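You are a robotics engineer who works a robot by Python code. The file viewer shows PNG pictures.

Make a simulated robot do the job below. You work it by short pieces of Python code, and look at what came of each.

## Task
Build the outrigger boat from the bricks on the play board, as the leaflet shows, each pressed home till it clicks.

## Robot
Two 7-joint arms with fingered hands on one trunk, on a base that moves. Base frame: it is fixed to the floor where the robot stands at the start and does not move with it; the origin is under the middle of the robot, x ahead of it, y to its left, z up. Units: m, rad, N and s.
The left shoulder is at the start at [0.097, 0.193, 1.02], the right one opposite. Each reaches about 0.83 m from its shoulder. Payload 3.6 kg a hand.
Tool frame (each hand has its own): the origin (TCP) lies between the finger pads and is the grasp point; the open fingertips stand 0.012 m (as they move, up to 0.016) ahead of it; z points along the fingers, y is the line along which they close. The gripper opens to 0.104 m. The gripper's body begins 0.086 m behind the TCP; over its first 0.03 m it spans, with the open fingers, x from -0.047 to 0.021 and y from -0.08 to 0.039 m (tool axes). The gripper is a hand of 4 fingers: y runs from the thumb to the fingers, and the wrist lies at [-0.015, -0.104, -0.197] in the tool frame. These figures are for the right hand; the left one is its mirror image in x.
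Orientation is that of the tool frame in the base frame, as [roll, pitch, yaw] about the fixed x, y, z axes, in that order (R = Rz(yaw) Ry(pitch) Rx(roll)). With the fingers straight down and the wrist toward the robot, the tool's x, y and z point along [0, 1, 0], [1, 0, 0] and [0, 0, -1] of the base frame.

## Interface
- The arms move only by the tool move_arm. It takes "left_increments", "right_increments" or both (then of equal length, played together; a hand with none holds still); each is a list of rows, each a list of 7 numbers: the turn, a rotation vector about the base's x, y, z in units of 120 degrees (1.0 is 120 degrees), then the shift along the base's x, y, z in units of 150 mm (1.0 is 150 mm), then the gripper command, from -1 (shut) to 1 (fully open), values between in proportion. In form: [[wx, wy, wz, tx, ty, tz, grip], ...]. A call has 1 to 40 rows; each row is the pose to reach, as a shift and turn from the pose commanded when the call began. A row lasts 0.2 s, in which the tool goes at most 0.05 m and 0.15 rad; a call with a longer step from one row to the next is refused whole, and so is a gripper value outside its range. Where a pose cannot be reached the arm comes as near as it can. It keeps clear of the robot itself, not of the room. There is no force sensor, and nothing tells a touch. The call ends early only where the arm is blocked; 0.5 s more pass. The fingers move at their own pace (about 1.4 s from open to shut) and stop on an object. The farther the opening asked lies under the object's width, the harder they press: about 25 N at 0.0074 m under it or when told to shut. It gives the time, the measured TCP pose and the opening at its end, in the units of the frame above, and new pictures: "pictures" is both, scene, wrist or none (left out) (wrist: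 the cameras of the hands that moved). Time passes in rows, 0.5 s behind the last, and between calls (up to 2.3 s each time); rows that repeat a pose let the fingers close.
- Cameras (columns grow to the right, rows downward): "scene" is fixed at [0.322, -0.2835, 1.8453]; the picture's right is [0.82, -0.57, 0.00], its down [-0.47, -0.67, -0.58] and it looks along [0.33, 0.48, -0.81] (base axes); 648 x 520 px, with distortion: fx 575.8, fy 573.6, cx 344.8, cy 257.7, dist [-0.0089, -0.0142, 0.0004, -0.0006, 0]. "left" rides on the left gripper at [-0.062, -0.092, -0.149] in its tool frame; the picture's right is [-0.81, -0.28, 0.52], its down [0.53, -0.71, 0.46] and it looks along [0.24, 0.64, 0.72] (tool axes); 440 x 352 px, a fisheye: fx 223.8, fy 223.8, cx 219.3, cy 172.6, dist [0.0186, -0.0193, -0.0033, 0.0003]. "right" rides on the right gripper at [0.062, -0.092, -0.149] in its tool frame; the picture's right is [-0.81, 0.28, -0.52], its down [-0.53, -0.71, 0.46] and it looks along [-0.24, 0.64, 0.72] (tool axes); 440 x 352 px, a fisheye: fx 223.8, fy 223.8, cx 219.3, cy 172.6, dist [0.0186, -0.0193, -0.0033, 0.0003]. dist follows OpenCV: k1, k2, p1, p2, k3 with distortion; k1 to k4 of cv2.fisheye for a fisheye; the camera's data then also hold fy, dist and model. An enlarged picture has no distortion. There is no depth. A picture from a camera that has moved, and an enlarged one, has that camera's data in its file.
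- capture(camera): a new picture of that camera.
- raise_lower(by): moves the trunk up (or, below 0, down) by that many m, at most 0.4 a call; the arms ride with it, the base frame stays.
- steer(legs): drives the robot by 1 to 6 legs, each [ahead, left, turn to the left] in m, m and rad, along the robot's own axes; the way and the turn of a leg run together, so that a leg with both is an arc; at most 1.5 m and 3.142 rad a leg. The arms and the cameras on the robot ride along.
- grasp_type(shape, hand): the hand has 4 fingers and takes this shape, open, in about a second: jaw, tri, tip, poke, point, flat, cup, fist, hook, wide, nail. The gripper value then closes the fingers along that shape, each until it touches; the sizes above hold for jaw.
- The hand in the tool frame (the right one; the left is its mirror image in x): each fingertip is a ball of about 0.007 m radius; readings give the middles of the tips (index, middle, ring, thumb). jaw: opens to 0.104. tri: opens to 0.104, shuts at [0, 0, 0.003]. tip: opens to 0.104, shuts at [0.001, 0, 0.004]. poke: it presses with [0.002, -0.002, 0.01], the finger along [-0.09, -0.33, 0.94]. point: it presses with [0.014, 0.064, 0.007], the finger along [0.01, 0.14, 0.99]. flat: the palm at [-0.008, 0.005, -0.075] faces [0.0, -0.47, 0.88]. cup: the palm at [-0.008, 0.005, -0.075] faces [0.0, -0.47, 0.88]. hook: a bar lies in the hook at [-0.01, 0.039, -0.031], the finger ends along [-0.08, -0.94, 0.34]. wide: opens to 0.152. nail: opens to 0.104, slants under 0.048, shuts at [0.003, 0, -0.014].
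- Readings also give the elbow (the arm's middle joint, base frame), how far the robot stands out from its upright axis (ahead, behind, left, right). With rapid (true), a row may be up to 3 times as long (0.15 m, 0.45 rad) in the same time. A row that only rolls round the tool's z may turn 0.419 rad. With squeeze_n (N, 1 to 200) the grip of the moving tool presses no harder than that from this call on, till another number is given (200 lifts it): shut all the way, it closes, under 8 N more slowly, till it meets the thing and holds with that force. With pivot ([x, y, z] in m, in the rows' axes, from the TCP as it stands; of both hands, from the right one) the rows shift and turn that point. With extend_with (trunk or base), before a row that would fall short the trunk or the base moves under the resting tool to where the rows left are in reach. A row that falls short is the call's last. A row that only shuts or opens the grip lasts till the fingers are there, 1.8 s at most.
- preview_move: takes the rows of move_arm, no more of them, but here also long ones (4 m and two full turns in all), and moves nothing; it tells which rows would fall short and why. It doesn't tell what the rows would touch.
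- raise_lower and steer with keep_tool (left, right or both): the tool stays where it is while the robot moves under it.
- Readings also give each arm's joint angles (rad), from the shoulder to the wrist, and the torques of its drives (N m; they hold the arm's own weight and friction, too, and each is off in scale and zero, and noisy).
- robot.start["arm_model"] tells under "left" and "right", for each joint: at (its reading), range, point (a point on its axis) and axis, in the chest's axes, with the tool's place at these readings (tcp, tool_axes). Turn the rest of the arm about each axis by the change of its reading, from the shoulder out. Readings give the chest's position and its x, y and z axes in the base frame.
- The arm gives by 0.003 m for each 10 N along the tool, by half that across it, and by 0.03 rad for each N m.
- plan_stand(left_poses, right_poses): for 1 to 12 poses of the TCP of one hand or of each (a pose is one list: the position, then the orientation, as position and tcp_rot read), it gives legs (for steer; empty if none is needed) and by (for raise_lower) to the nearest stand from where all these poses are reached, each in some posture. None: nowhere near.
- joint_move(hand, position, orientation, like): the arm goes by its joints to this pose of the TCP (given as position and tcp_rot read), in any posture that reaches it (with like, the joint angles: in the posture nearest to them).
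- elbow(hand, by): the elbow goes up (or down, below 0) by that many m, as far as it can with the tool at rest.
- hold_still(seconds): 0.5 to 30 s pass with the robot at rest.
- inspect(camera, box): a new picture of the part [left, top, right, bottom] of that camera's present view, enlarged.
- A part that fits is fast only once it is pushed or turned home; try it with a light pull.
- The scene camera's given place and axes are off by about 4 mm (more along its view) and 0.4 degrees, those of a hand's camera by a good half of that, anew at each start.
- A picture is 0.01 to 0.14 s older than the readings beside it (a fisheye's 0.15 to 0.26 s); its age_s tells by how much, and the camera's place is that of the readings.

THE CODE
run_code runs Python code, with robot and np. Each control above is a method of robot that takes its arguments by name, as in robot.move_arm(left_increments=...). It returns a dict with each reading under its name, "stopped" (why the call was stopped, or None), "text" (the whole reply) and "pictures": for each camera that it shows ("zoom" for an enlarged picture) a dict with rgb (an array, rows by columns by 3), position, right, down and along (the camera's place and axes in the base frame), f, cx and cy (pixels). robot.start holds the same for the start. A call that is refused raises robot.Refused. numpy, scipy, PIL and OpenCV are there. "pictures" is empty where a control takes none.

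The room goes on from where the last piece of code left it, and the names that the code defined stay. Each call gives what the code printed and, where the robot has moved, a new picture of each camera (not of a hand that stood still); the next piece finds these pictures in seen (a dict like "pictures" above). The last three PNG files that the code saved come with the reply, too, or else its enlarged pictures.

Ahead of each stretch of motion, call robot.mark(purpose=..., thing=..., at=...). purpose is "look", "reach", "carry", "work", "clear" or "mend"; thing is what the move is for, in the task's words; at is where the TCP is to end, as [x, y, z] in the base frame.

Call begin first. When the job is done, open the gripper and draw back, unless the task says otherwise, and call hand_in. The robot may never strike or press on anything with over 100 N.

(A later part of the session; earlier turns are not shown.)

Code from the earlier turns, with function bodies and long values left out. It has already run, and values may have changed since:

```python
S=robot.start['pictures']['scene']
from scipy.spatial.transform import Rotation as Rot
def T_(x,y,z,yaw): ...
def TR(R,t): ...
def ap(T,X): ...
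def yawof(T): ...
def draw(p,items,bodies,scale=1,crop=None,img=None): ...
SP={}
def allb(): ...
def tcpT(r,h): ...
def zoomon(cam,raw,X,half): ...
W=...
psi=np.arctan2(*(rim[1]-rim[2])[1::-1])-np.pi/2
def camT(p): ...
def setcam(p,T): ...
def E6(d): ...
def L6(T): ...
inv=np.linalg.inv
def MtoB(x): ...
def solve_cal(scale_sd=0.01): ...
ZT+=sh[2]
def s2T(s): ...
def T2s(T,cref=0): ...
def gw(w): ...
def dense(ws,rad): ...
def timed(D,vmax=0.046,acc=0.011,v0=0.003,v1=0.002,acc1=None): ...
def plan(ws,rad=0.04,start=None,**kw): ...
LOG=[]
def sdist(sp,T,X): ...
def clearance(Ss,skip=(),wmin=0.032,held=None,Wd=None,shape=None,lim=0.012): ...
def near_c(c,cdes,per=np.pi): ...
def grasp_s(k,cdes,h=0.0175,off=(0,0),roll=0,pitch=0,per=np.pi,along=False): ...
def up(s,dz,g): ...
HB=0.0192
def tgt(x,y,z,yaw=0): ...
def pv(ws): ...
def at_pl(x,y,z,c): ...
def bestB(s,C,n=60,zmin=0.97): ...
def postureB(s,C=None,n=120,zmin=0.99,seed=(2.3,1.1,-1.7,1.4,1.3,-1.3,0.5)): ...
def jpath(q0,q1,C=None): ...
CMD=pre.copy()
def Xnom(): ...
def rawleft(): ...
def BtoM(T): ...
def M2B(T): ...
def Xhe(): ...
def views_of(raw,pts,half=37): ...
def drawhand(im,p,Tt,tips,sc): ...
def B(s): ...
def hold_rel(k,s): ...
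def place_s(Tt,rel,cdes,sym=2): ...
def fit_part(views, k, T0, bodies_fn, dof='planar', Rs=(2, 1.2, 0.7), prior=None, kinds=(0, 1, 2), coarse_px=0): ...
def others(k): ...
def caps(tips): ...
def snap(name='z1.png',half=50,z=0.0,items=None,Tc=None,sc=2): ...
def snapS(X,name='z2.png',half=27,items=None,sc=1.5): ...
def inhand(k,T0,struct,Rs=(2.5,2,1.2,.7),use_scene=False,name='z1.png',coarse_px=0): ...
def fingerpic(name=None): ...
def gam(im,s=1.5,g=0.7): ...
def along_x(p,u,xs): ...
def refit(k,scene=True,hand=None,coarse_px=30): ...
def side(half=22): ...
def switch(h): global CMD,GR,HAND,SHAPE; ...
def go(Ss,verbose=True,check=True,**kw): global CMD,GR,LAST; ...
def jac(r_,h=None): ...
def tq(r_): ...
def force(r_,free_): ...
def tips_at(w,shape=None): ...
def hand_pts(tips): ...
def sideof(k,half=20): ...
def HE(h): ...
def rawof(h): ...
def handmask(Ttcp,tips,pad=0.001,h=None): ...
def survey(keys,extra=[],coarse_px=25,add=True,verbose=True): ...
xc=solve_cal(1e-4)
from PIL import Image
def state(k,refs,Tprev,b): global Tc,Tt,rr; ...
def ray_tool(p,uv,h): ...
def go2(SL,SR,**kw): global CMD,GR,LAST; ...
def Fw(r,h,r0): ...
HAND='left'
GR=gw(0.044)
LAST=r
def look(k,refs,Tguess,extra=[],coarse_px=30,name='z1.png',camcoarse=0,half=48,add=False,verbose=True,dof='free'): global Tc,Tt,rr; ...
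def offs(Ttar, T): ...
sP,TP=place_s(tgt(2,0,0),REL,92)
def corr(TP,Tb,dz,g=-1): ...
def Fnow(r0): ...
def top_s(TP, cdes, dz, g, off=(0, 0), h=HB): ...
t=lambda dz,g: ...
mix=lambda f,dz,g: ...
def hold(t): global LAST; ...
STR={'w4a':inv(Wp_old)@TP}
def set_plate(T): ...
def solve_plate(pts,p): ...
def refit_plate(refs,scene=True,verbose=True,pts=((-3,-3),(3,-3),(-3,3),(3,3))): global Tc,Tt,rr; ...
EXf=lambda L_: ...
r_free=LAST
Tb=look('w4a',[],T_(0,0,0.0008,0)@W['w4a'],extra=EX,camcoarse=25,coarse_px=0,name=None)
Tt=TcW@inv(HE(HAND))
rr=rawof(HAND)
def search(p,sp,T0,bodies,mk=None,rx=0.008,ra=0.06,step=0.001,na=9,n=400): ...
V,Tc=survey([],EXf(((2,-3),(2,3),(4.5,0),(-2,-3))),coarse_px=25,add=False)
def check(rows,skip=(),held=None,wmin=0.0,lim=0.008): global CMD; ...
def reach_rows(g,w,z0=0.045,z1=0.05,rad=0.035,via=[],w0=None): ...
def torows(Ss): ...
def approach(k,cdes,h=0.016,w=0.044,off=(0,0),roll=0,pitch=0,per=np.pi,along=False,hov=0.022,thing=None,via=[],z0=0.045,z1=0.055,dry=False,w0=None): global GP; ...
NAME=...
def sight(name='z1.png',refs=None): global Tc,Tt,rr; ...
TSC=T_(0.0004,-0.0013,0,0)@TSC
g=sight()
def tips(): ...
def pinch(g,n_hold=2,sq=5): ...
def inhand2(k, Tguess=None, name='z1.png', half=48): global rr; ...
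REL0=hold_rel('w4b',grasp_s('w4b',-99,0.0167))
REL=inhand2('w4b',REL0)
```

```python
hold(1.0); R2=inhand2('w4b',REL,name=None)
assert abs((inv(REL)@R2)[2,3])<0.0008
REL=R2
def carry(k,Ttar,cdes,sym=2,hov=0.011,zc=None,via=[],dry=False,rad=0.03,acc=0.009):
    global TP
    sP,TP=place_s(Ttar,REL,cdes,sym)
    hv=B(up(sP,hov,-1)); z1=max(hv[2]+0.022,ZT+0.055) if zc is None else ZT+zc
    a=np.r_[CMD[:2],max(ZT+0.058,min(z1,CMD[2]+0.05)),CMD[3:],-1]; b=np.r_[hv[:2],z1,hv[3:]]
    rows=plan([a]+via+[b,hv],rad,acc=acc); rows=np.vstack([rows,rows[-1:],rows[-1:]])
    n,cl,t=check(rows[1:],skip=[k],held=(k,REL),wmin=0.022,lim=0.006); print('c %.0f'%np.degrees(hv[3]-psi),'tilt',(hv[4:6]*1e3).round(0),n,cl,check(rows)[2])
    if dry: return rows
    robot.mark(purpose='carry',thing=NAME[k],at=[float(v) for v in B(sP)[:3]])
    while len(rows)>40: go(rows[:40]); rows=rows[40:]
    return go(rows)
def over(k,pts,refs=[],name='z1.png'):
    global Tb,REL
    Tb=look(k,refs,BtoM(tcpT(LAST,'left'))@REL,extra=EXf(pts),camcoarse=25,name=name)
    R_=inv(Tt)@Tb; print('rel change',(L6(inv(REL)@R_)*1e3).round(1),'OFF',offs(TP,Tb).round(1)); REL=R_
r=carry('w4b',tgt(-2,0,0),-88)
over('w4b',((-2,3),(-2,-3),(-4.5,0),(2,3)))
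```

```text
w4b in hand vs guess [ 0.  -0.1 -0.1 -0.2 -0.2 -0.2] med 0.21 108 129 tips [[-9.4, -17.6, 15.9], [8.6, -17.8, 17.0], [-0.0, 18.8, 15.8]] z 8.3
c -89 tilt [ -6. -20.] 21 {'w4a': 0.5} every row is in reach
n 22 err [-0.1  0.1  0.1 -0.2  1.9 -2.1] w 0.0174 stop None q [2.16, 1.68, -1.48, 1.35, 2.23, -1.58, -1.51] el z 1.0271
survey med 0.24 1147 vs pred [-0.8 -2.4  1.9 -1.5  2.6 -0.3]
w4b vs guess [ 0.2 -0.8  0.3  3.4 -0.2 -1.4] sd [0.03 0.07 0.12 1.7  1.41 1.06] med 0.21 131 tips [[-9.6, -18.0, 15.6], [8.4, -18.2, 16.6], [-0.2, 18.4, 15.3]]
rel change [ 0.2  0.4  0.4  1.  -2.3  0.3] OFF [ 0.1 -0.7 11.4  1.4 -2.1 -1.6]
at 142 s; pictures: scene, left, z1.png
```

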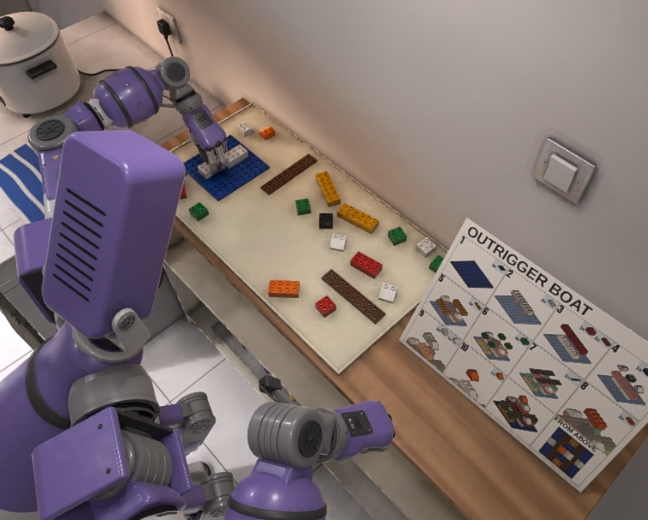

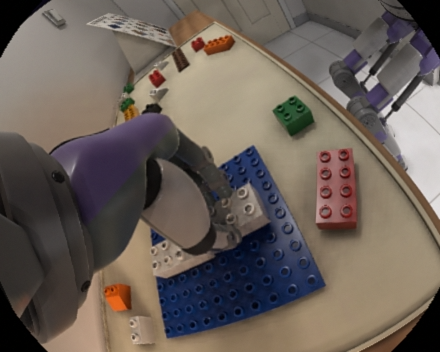

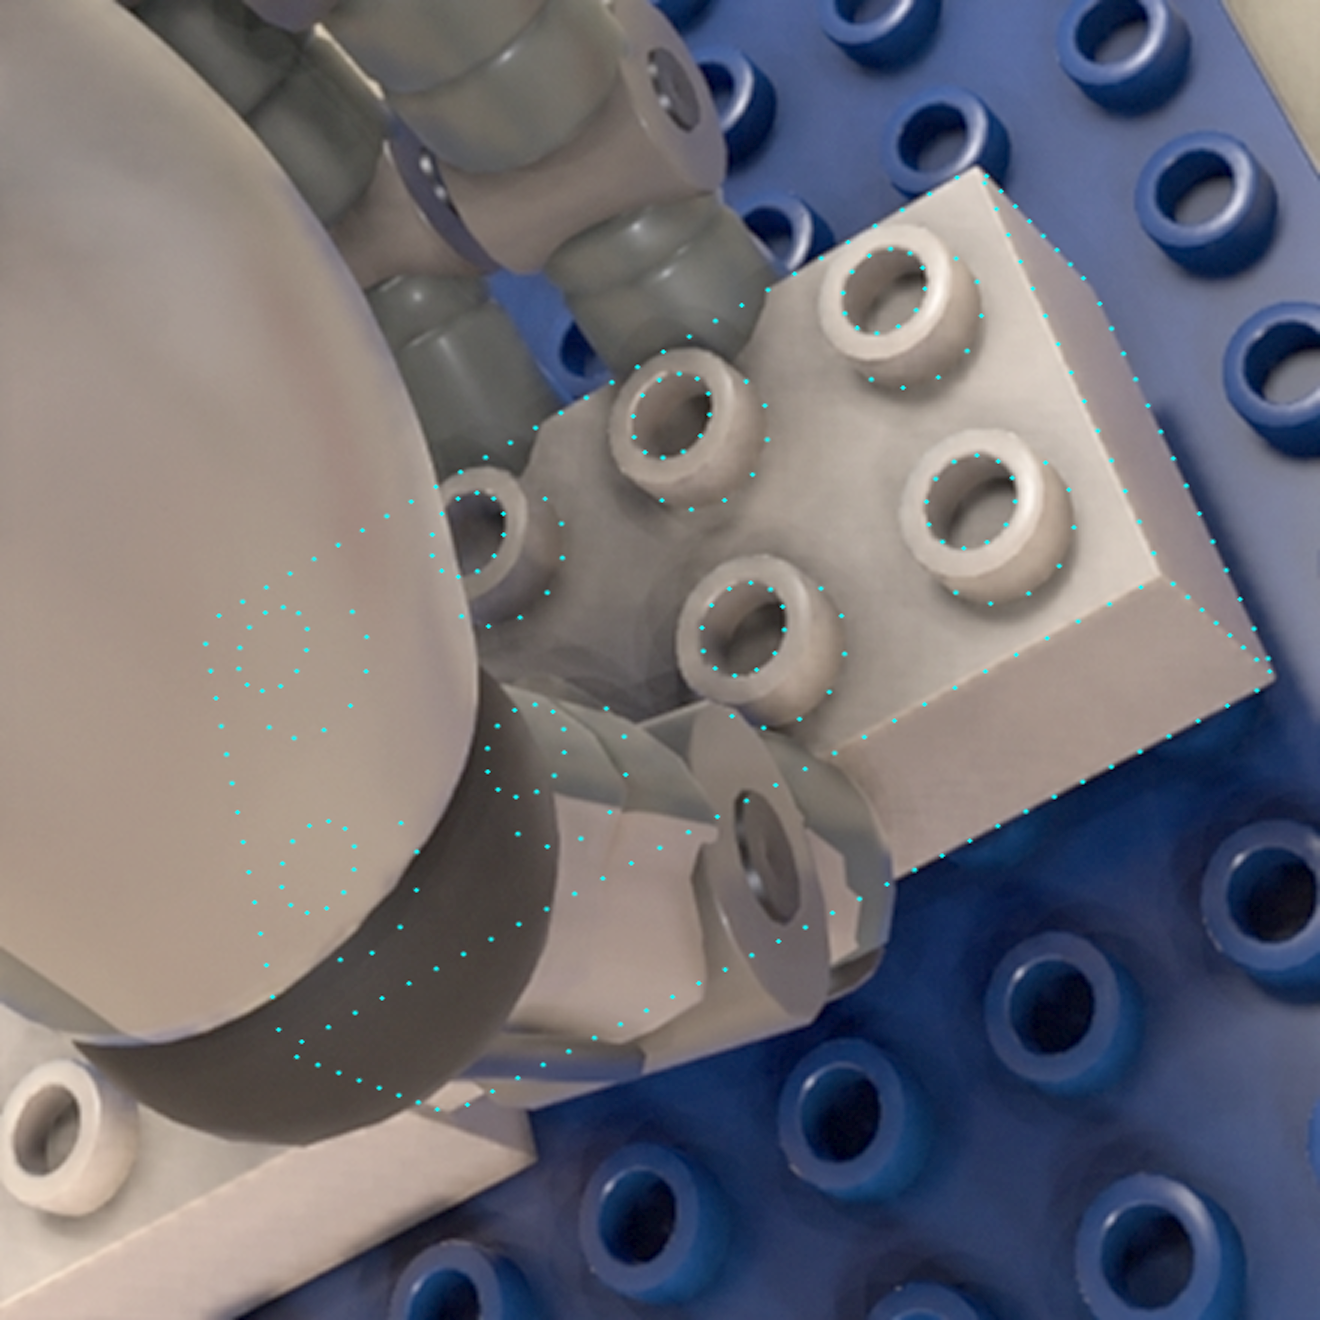

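```python
def lower(k,dz=-0.0005,pts=None):
    global r_free
    r_free=LAST; s=corr(TP,Tb,dz); h=CMD[2]-s[2]
    robot.mark(purpose='carry',thing=NAME[k],at=[float(v) for v in s[:3]])
    zs=[z for z in(0.022,0.015,0.0095,0.0065,0.004,0.002) if z<h-0.0015]
    r=go([up(s,z,-1) for z in zs]+[s,s,s]); print('F',Fnow(r_free),tips())
    if pts: over(k,pts)
PT=((-2,3),(-2,-3),(-4.5,0),(2,3))
lower('w4b',pts=PT)
```

```text
n 7 err [ 1.8 -2.1  3.6 -2.8  5.  -6.7] w 0.0183 stop None q [2.15, 1.68, -1.49, 1.35, 2.24, -1.56, -1.52] el z 1.0271
F [ 2.  -3.5  8.8] [[-8.4, 15.5, 5.6], [9.5, 15.6, 4.2], [0.8, -21.2, 3.9]]
survey med 0.24 1098 vs pred [-1.1  1.9  0.   7.   7.1 11.3]
w4b vs guess [ -1.8   1.5  -0.3 -39.2   5.6   2.7] sd [0.03 0.07 0.12 1.67 1.44 1.08] med 0.21 133 tips [[-8.2, -17.6, 14.8], [9.7, -17.8, 16.2], [1.1, 19.1, 17.3]]
rel change [ -1.   -1.3  -1.2 -42.7   5.9  16.3] OFF [ -0.2   0.1   2.8 -46.2   0.3   1.7]
at 143 s; pictures: scene, left, z1.png
```

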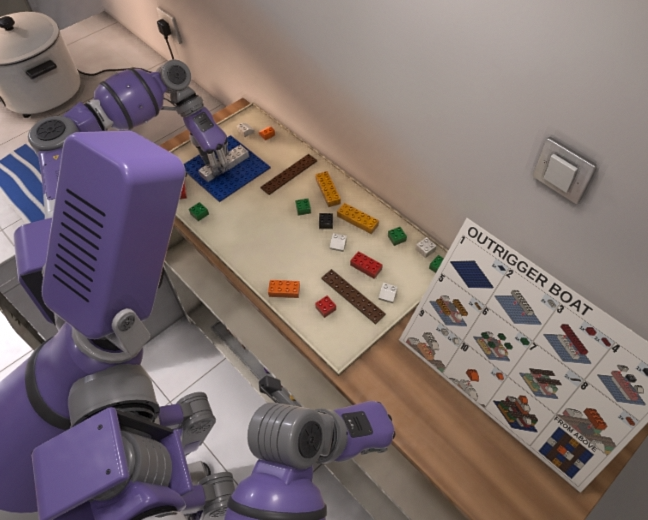

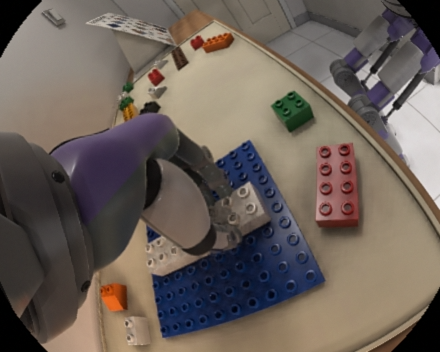

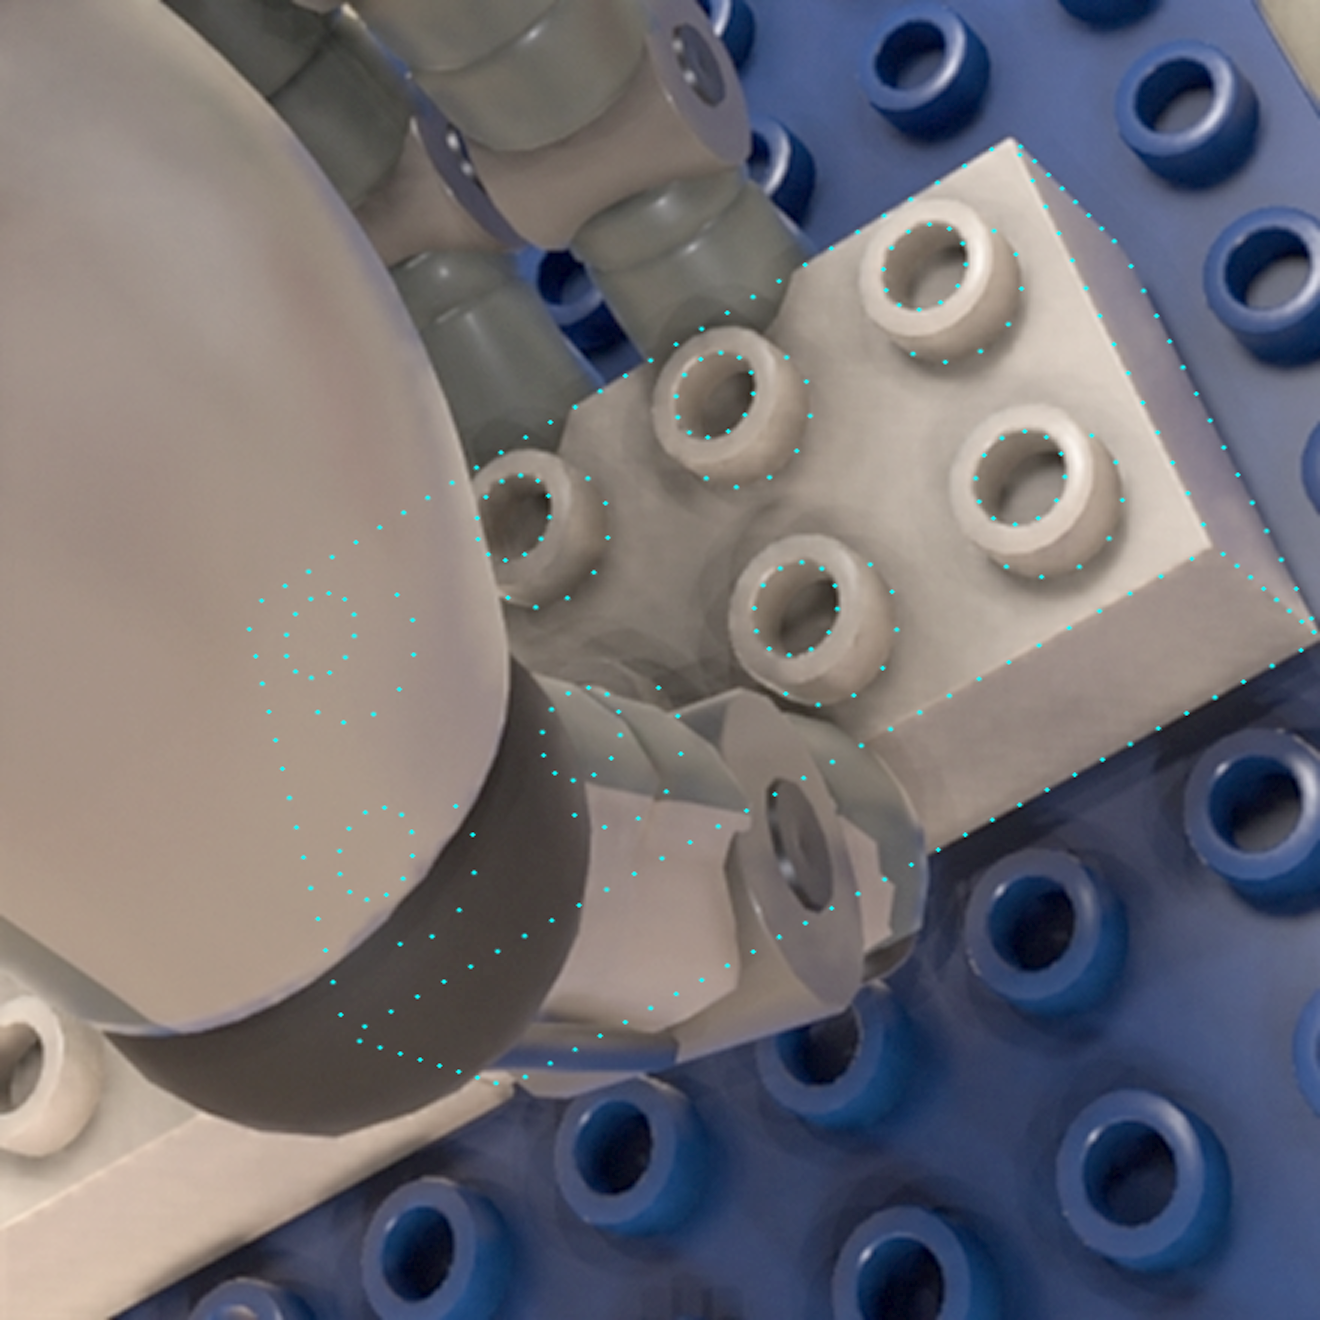

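```python
def press_rows(TP_,cdes,depth,wo=0.042,off=(0,0),h=HB,unload=0.0035,wc=0.003):
    gc=gw(wc); t=lambda dz,g:top_s(TP_,cdes,dz,g,off,h); top=t(0.003,gw(wo))
    c0=up(CMD,unload,-1); c1=up(c0,0,gw(wo))
    mix=lambda f,u:np.r_[(c1+(top-c1)*f)[:2],(c1+(top-c1)*u)[2],(c1+(top-c1)*f)[3:6],gw(wo)]
    rows=[c0,c1,mix(0,.3),mix(.4,.75),top,up(top,0,gc)]
    z=-0.002
    while z>-depth+0.002: rows.append(t(z,gc)); z-=0.006
    return rows+[t(-depth,gc)]*3
def press(k,cdes,depth,pts,**kw):
    rows=press_rows(TP,cdes,depth,**kw)
    robot.mark(purpose='work',thing=NAME[k],at=[float(v) for v in rows[-1][:3]])
    t0=LAST['clock']; r=go(rows); print('took %.1f'%(r['clock']-t0),'F',Fnow(r_free),tips())
    seat(k,pts)
def seat(k,pts,refs=[],name='z1.png',dz=0.0009):
    global Tb
    Tb=look(k,refs,T_(0,0,dz,0)@TP,extra=EXf(pts),camcoarse=25,coarse_px=0,name=name); print('OFF',offs(TP,Tb).round(1))
press('w4b',-88,0.0235,PT)
```

```text
n 13 err [ 1.5 -2.8 19.   4.2 12.8 -8.6] w 0.0052 stop None q [2.14, 1.68, -1.46, 1.35, 2.23, -1.56, -1.52] el z 1.0268
took 5.3 F [ 0.1 -0.7 39. ] [[-8.3, 9.1, 4.7], [8.5, 8.3, 3.4], [-0.5, -5.9, 1.7]]
survey med 0.42 1189 vs pred [-1.3 -1.   1.1  7.9 -0.4 -2.8]
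w4b vs guess [-0.5  0.1  0.3 -4.6  8.4 -0.3] sd [0.03 0.05 0.12 1.65 1.31 0.77] med 0.19 149 tips [[-7.3, -15.6, 24.1], [9.5, -14.8, 25.6], [0.5, -0.5, 27.0]]
OFF [-0.5  0.1  1.2 -4.6  8.4 -0.3]
at 149 s; pictures: scene, left, z1.png
```

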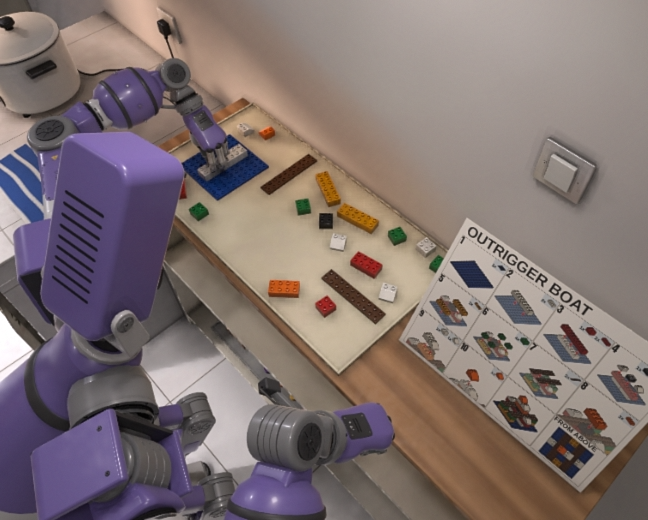

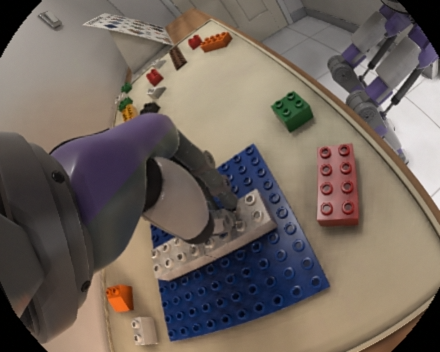

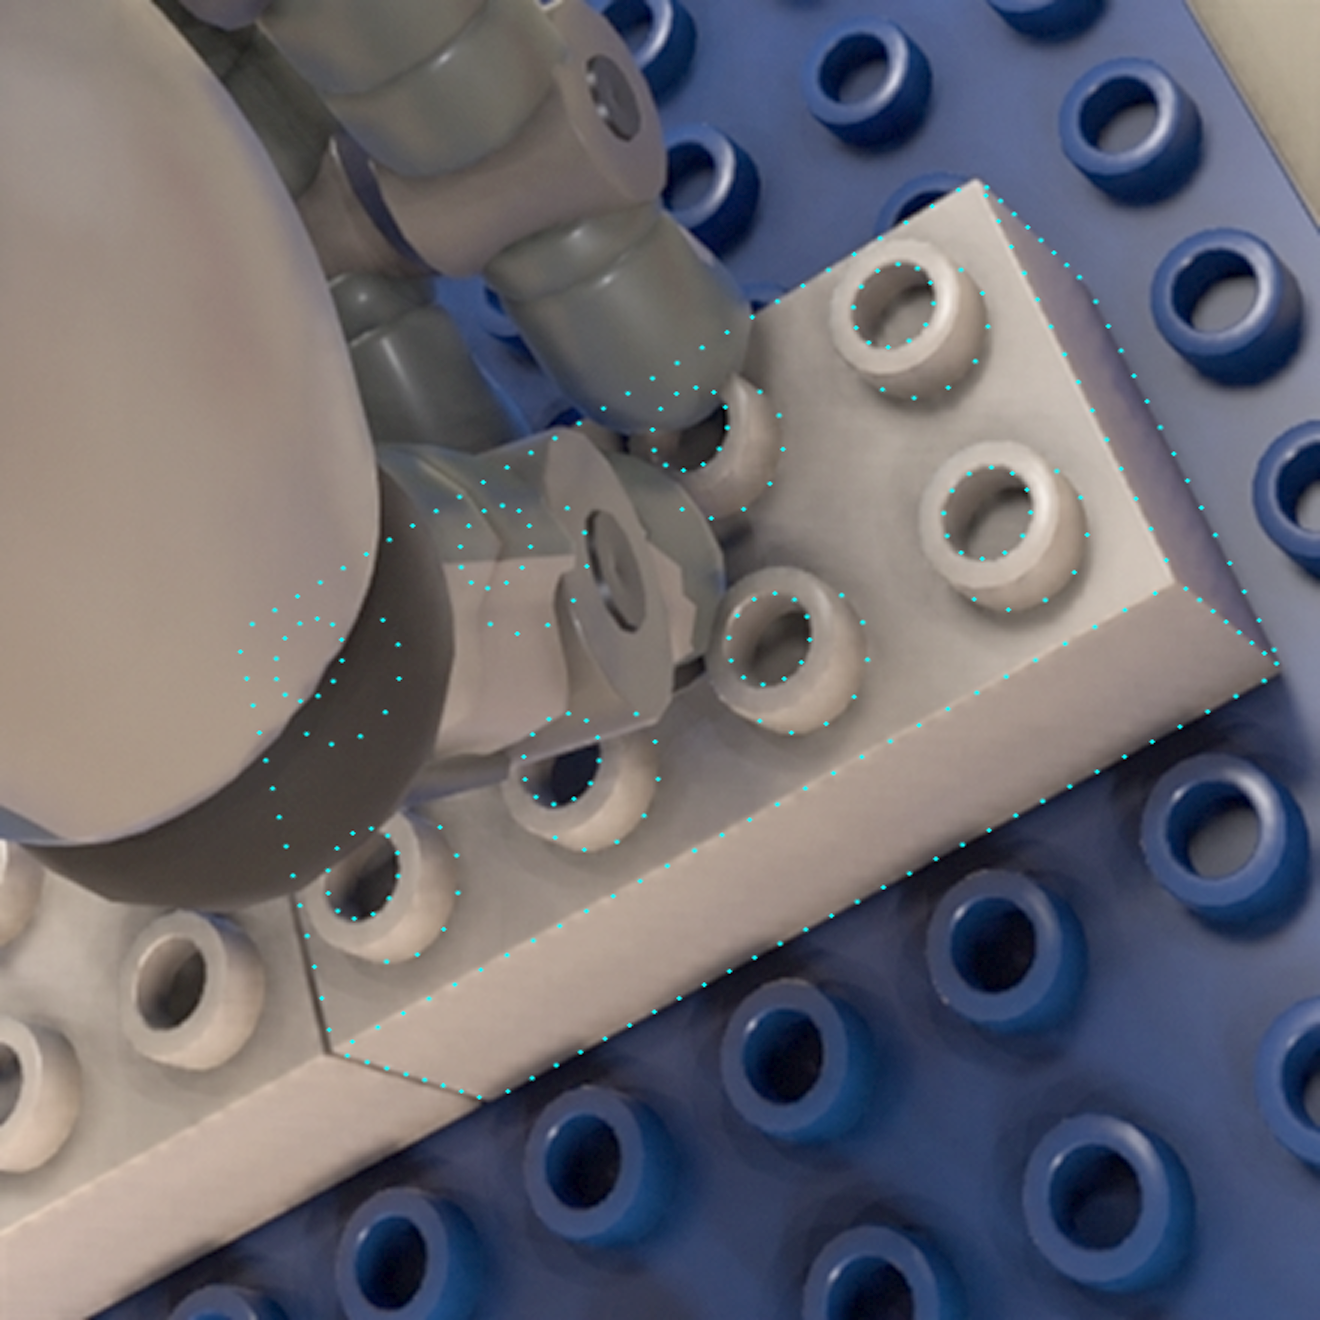

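```python
def ease(depth,top=0.010):
    g_=GR; rows=[up(CMD,z,g_) for z in(0.006,depth*.6,depth,depth+top*.7,depth+top,depth+top,depth+top)]
    robot.mark(purpose='clear',thing=NAME[GP['k']],at=[float(v) for v in rows[-1][:3]])
    return go(rows)
r=ease(0.0235)
seat('w4b',PT)
```

```text
n 7 err [ 0.2  0.9  0.8  3.2  1.8 -1.6] w 0.0037 stop None q [2.15, 1.67, -1.41, 1.34, 2.2, -1.62, -1.48] el z 1.0265
Traceback (most recent call last):
  File "code60", line 19, in survey
    if coarse_px: Tc,_=locate(V,Tc,bodies,mk,coarse_px,prior=[.002]*3+[.003]*3)
                       ~~~~~~^^^^^^^^^^^^^^^^^^^^^^^^^^^^^^^^^^^^^^^^^^^^^^^^^^
  File "code18", line 13, in locate
    x,_,r=gn(f,6,3,c=50,prior=prior); x,_,r=gn(f,6,6,c=2,prior=prior,x0=x)
          ~~^^^^^^^^^^^^^^^^^^^^^^^^
  File "code17", line 58, in gn
    r,w=f(x); J=np.array([(f(x+1e-6*e)[0]-r)/1e-6 for e in np.eye(n)]).T
        ~^^^
  File "code18", line 12, in f
    T=Tc@E6(x); r=np.concatenate([proj(setcam(p,T),X)[0]-u for p,X,u in obs]); return r,np.full(len(r),0.4)
                  ~~~~~~~~~~~~~~^^^^^^^^^^^^^^^^^^^^^^^^^^^^^^^^^^^^^^^^^^^^^
ValueError: need at least one array to concatenate
at 150 s; pictures: scene, left, 738_zoom.png, 739_zoom.png, 740_zoom.png
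```

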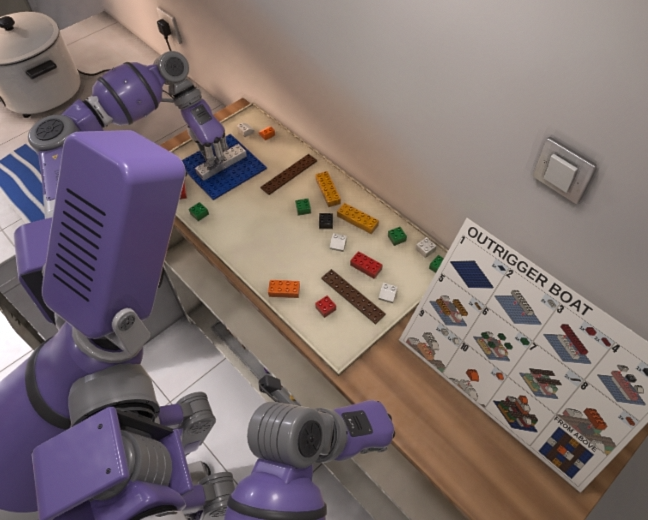

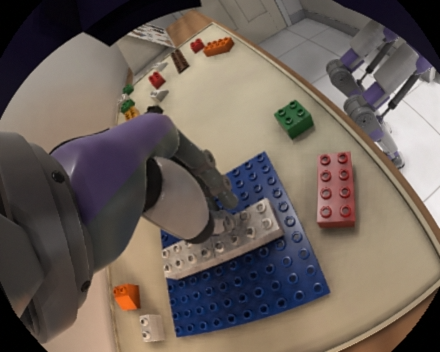

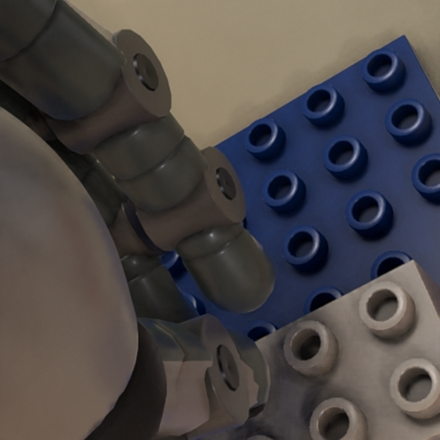

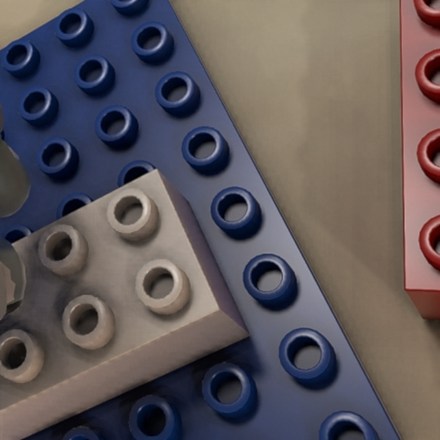

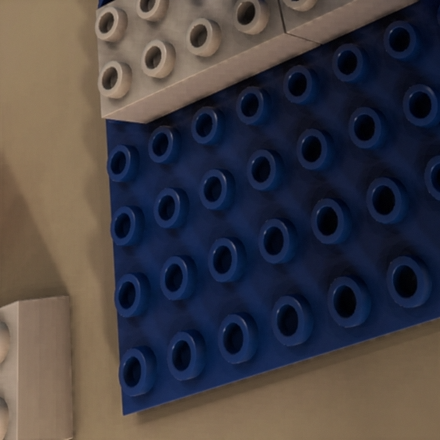

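```python
STR['w4b']=inv(W['plate'])@TP; W['w4b']=TP.copy(); Wp1=W['plate'].copy()
def find_plate(rx=0.016,ra=0.16,step=0.002,na=17,verbose=True):
    # plate pose from the hand camera (arm's own pose as reference)
    global Tc,Tt,rr
    rr=rawof(HAND); Tc=BtoM(camT(rr)@E6(xc[7:13])); Tt=Tc@inv(HE(HAND)); mk=handmask(Tt,LAST[HAND+'_fingertips'],0.004)
    p=setcam(zoomon(HAND,rr,W['plate'][:3,3],125),Tc); T0=W['plate'].copy()
    T,s1,d1=search(p,SP['plate'],T0,allb(),mk,rx=rx,ra=ra,step=step,na=na,n=300); set_plate(T)
    T,s2,d2=search(p,SP['plate'],T,allb(),mk,rx=0.002,ra=0.02,step=0.0005,na=9); set_plate(T)
    if verbose: print('plate moved',(L6(inv(T0)@T)*1e3).round(1)[[0,1,5]],'score %.2f'%s1)
    Image.fromarray(gam(draw(p,[(SP['plate'],T)],allb(),1.5))).save('z2.png')
find_plate()
TP=W['w4b'].copy()
seat('w4b',PT)
```

```text
plate moved [ -3.  10. -45.] score 1.73
survey med 0.26 1353 vs pred [-0.5 -1.1  0.7 -4.6  0.5 -5.2]
w4b vs guess [-0.3  0.1 -0.4  7.4  5.3  0.1] sd [0.03 0.04 0.11 1.55 1.39 0.77] med 0.29 184 tips [[-5.1, -16.9, 39.6], [12.4, -15.9, 39.4], [2.4, 0.8, 40.6]]
OFF [-0.3  0.1  0.5  7.4  5.3  0.1]
at 150 s; pictures: z2.png, z1.png
```

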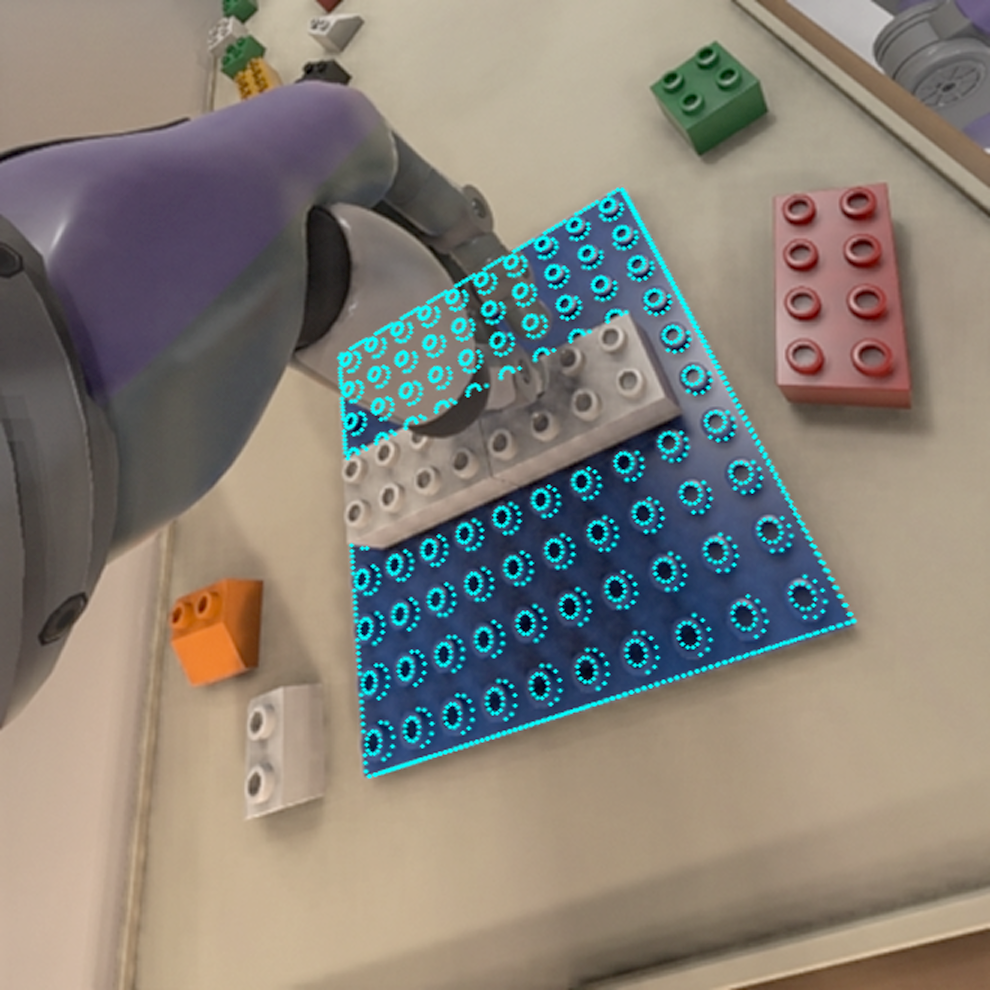

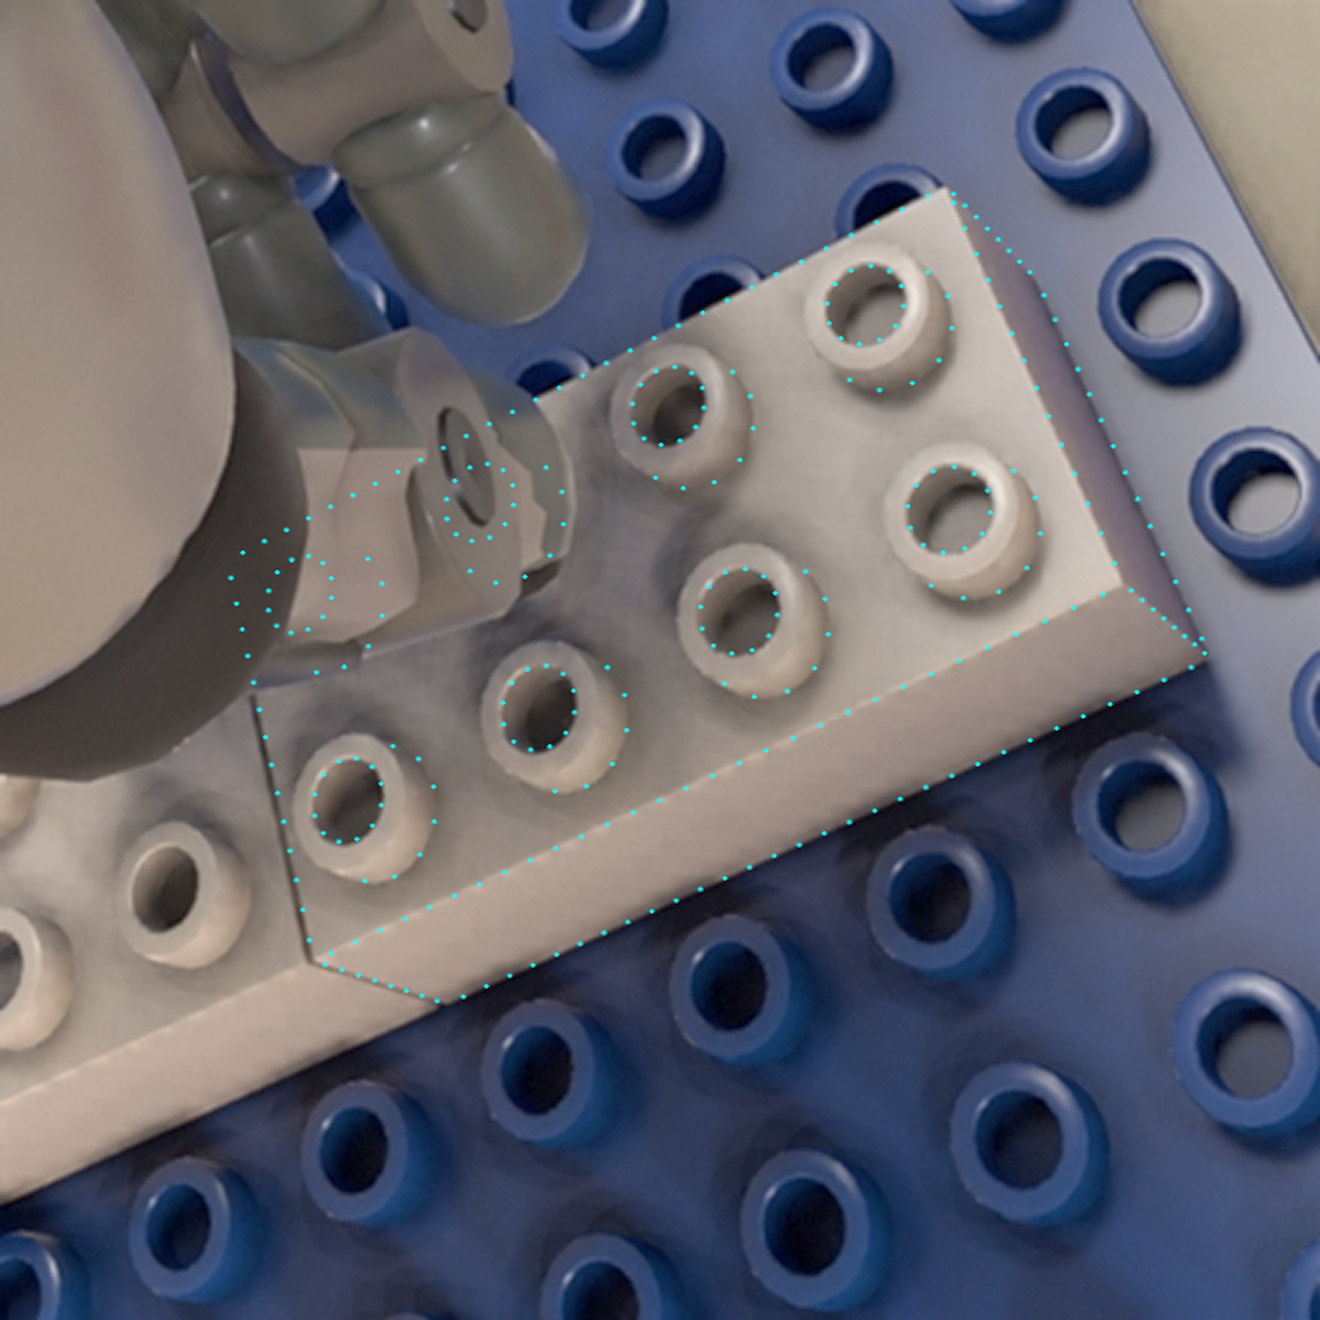

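```python
def pick(k,cdes,h=0.0145,w=0.044,off=(0,0),roll=0,pitch=0,per=np.pi,along=False,via=[],z0=0.03,z1=0.05,dry=False,n_hold=4,zmin=0.06):
    global GP,REL0
    GP=dict(k=k,cdes=cdes,h=h,off=off,roll=roll,pitch=pitch,per=per,along=along,w=w)
    gm=grasp_s(k,cdes,h,off,roll,pitch,per,along); g=B(gm); REL0=hold_rel(k,np.r_[gm[:2],gm[2]+0.003,gm[3:]])
    a=np.r_[CMD[:2],max(CMD[2]+z0,ZT+zmin),CMD[3:],gw(w)]
    rows=plan([a]+via+[up(g,z1,gw(w)),up(g,0,gw(w))],0.03); rows[:,6]=gw(w)
    n,cl,t=check(rows[1:],lim=0.005); print('c %.0f'%np.degrees(g[3]-psi),n,cl,check(rows)[2])
    if dry: return rows
    rows=np.vstack([rows]+[up(g,0,-1)]*(1+n_hold))
    robot.mark(purpose='reach',thing=NAME[k],at=[float(v) for v in g[:3]]); t0=LAST['clock']
    if len(rows)>40: go(rows[:len(rows)-16],squeeze_n=5); rows=rows[len(rows)-16:]
    r=go(rows,squeeze_n=5); print('took %.1f'%(r['clock']-t0),'tips',tips()); return r
def liftcheck(k,dz=0.012):
    global REL
    g=CMD.copy(); robot.mark(purpose='carry',thing=NAME[k],at=[float(v) for v in g[:3]+[0,0,dz]])
    go([up(g,.004,-1),up(g,.009,-1),up(g,dz,-1),up(g,dz,-1),up(g,dz,-1)]); print(tips()); REL=inhand2(k,REL0)
V,Tc_=survey(['r4a','g_a','sA','sO'],coarse_px=25,add=False)
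pick('r4a',-31,dry=True)
r=pick('r4a',-31)
REL=inhand2('r4a',REL0)
```

```text
survey med 0.31 611 vs pred [-2.7 -1.2  2.8  1.3  3.2 -0.3]
c -31 13 {'plate': 4.1} every row is in reach
c -31 13 {'plate': 4.1} every row is in reach
n 19 err [ 0.5  0.8  2.7 -1.9  0.9 -6.5] w 0.0207 stop None q [2.17, 2.29, -1.57, 2.06, 1.88, -0.94, -0.51] el z 1.0345
took 5.1 tips [[-9.0, 14.6, 5.0], [9.1, 14.1, 4.2], [-0.3, -23.9, 3.2]]
r4a in hand vs guess [ 0.5  4.4  0.6  0.7 -1.1 16.1] med 0.16 122 132 tips [[-9.8, -18.9, 11.9], [8.3, -18.7, 12.7], [-0.5, 19.5, 13.7]] z 0.9
at 155 s; pictures: scene, left, z1.png
```

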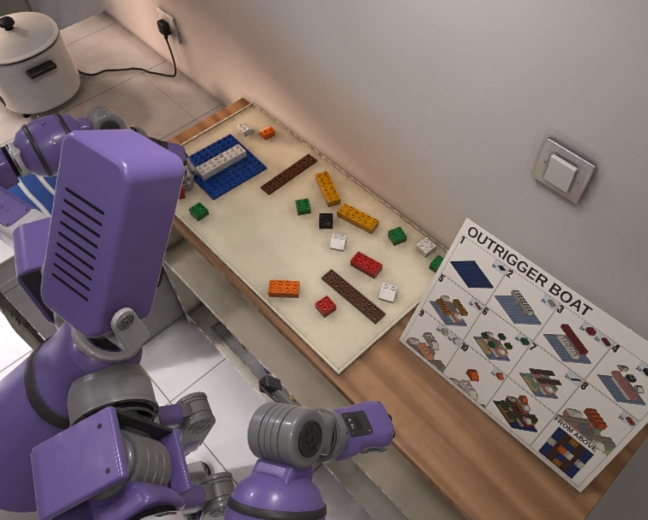

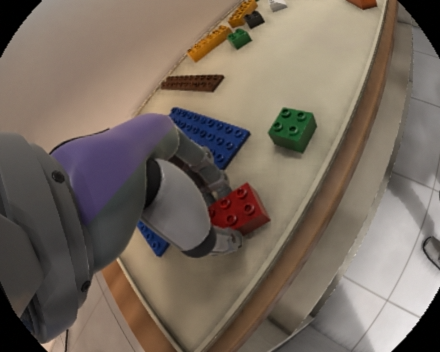

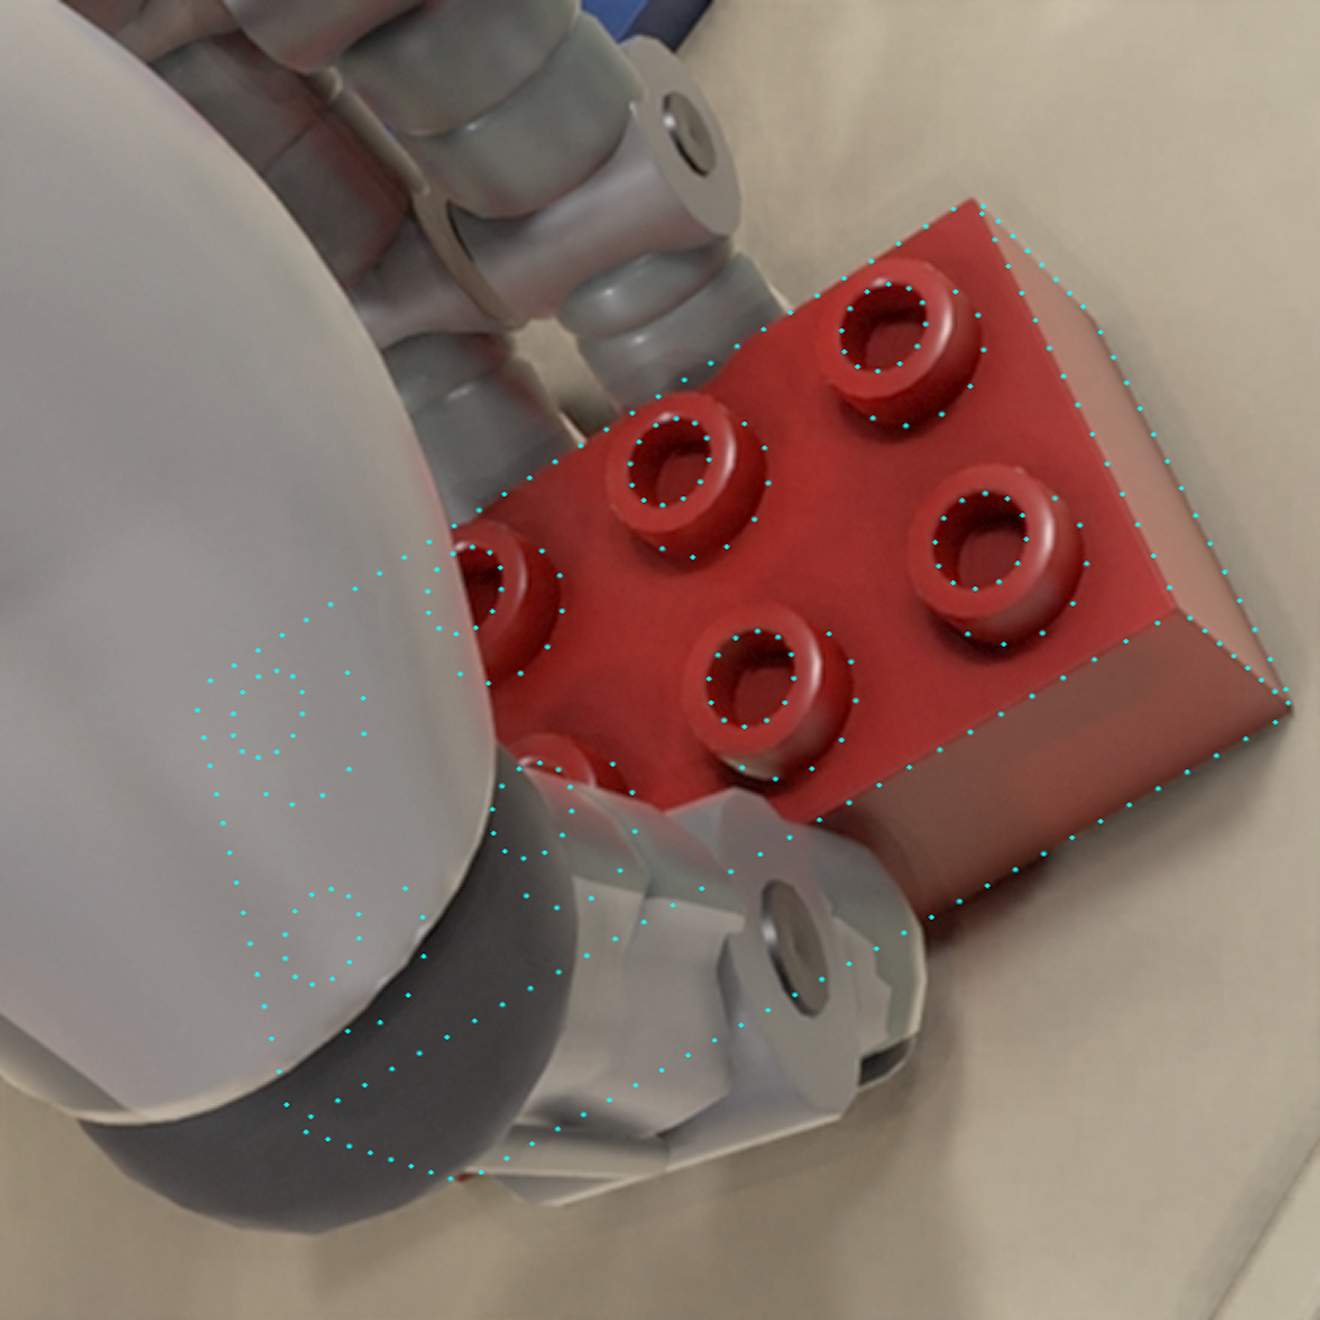

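```python
def carry(k,Ttar,cdes,sym=2,hov=0.011,zc=None,via=[],dry=False,rad=0.03,acc=0.008,side=(0,0),slow=True,zup=0.058):
    global TP
    sP,TP=place_s(Ttar,REL,cdes,sym)
    hv=B(up(sP,hov,-1)); hv[:3]+=W['plate'][:3,:3]@[side[0],side[1],0]; z1=max(hv[2]+0.024,ZT+0.055) if zc is None else ZT+zc
    pre=[up(CMD,.003,-1),up(CMD,.008,-1)] if slow else [np.r_[CMD,-1]]
    a=np.r_[CMD[:2],max(ZT+zup,min(z1,CMD[2]+0.05)),CMD[3:],-1]; b=np.r_[hv[:2],z1,hv[3:]]
    rows=plan([a]+via+[b,hv],rad,acc=acc,start=pre[-1],v0=0.006); rows=np.vstack(pre[:2*slow]+[rows,rows[-1:],rows[-1:]])
    n,cl,t=check(rows[2:],skip=[k],held=(k,REL),wmin=0.022,lim=0.006); print('c %.0f'%np.degrees(hv[3]-psi),'tilt',(hv[4:6]*1e3).round(0),n,cl,check(rows)[2])
    if dry: return rows
    assert min(list(cl.values())+[1])>0
    robot.mark(purpose='carry',thing=NAME[k],at=[float(v) for v in B(sP)[:3]])
    while len(rows)>40: go(rows[:40]); rows=rows[40:]
    return go(rows)
def over(k,pts,refs=[],name='z1.png',free=True):
    global Tb,REL,DL,TP
    rel=inv(W['plate'])@TP; Wk=W[k].copy(); W[k]=BtoM(tcpT(LAST,'left'))@REL
    try:
        if free: find_plate(rx=0.006,ra=0.03,step=0.0015,na=5); TP=W['plate']@rel
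    finally: W[k]=Wk
    if free: REL=inhand2(k,REL,name=None)
    Tb=look(k,refs,BtoM(tcpT(LAST,'left'))@REL,extra=EXf(pts),camcoarse=25,name=name)
    R_=inv(Tt)@Tb; print('rel change',(L6(inv(REL)@R_)*1e3).round(1),'OFF',offs(TP,Tb).round(1)); REL=R_
    if free: DL=inv(M2B(Tt))@s2T(CMD)
r=carry('r4a',tgt(-3,0,1),-88)
PT=((-3,3),(-3,-3),(0,3),(3,3))
over('r4a',PT)
```

```text
c -93 tilt [-1. -1.] 18 {} every row is in reach
n 20 err [2.  0.4 0.8 3.3 3.9 3.3] w 0.0185 stop None q [2.14, 1.72, -1.4, 1.38, 2.21, -1.66, -1.53] el z 1.0309
plate moved [ 1.5 -0.5  0. ] score 1.45
r4a in hand vs guess [  0.5   0.4  -0.1  28.6   0.8 -18. ] med 0.29 103 131 tips [[-9.5, -17.6, 13.7], [8.2, -18.2, 13.3], [-0.0, 18.7, 13.6]] z 36.5
survey med 0.17 1488 vs pred [-0.3 -0.2  0.9 -2.2 -2.2 -5.7]
r4a vs guess [-1.2  1.  -1.2 -2.4  3.   5.5] sd [0.03 0.09 0.13 2.14 1.54 1.1 ] med 0.29 126 tips [[-9.6, -17.5, 13.8], [8.1, -18.1, 13.3], [-0.0, 18.8, 13.7]]
rel change [ 0.  -0.1 -0.1 -1.4 -0.1 -0.2] OFF [-0.1  2.2 10.6 29.4 -0.2 -9.2]
at 159 s; pictures: scene, left, z2.png, z1.png
```

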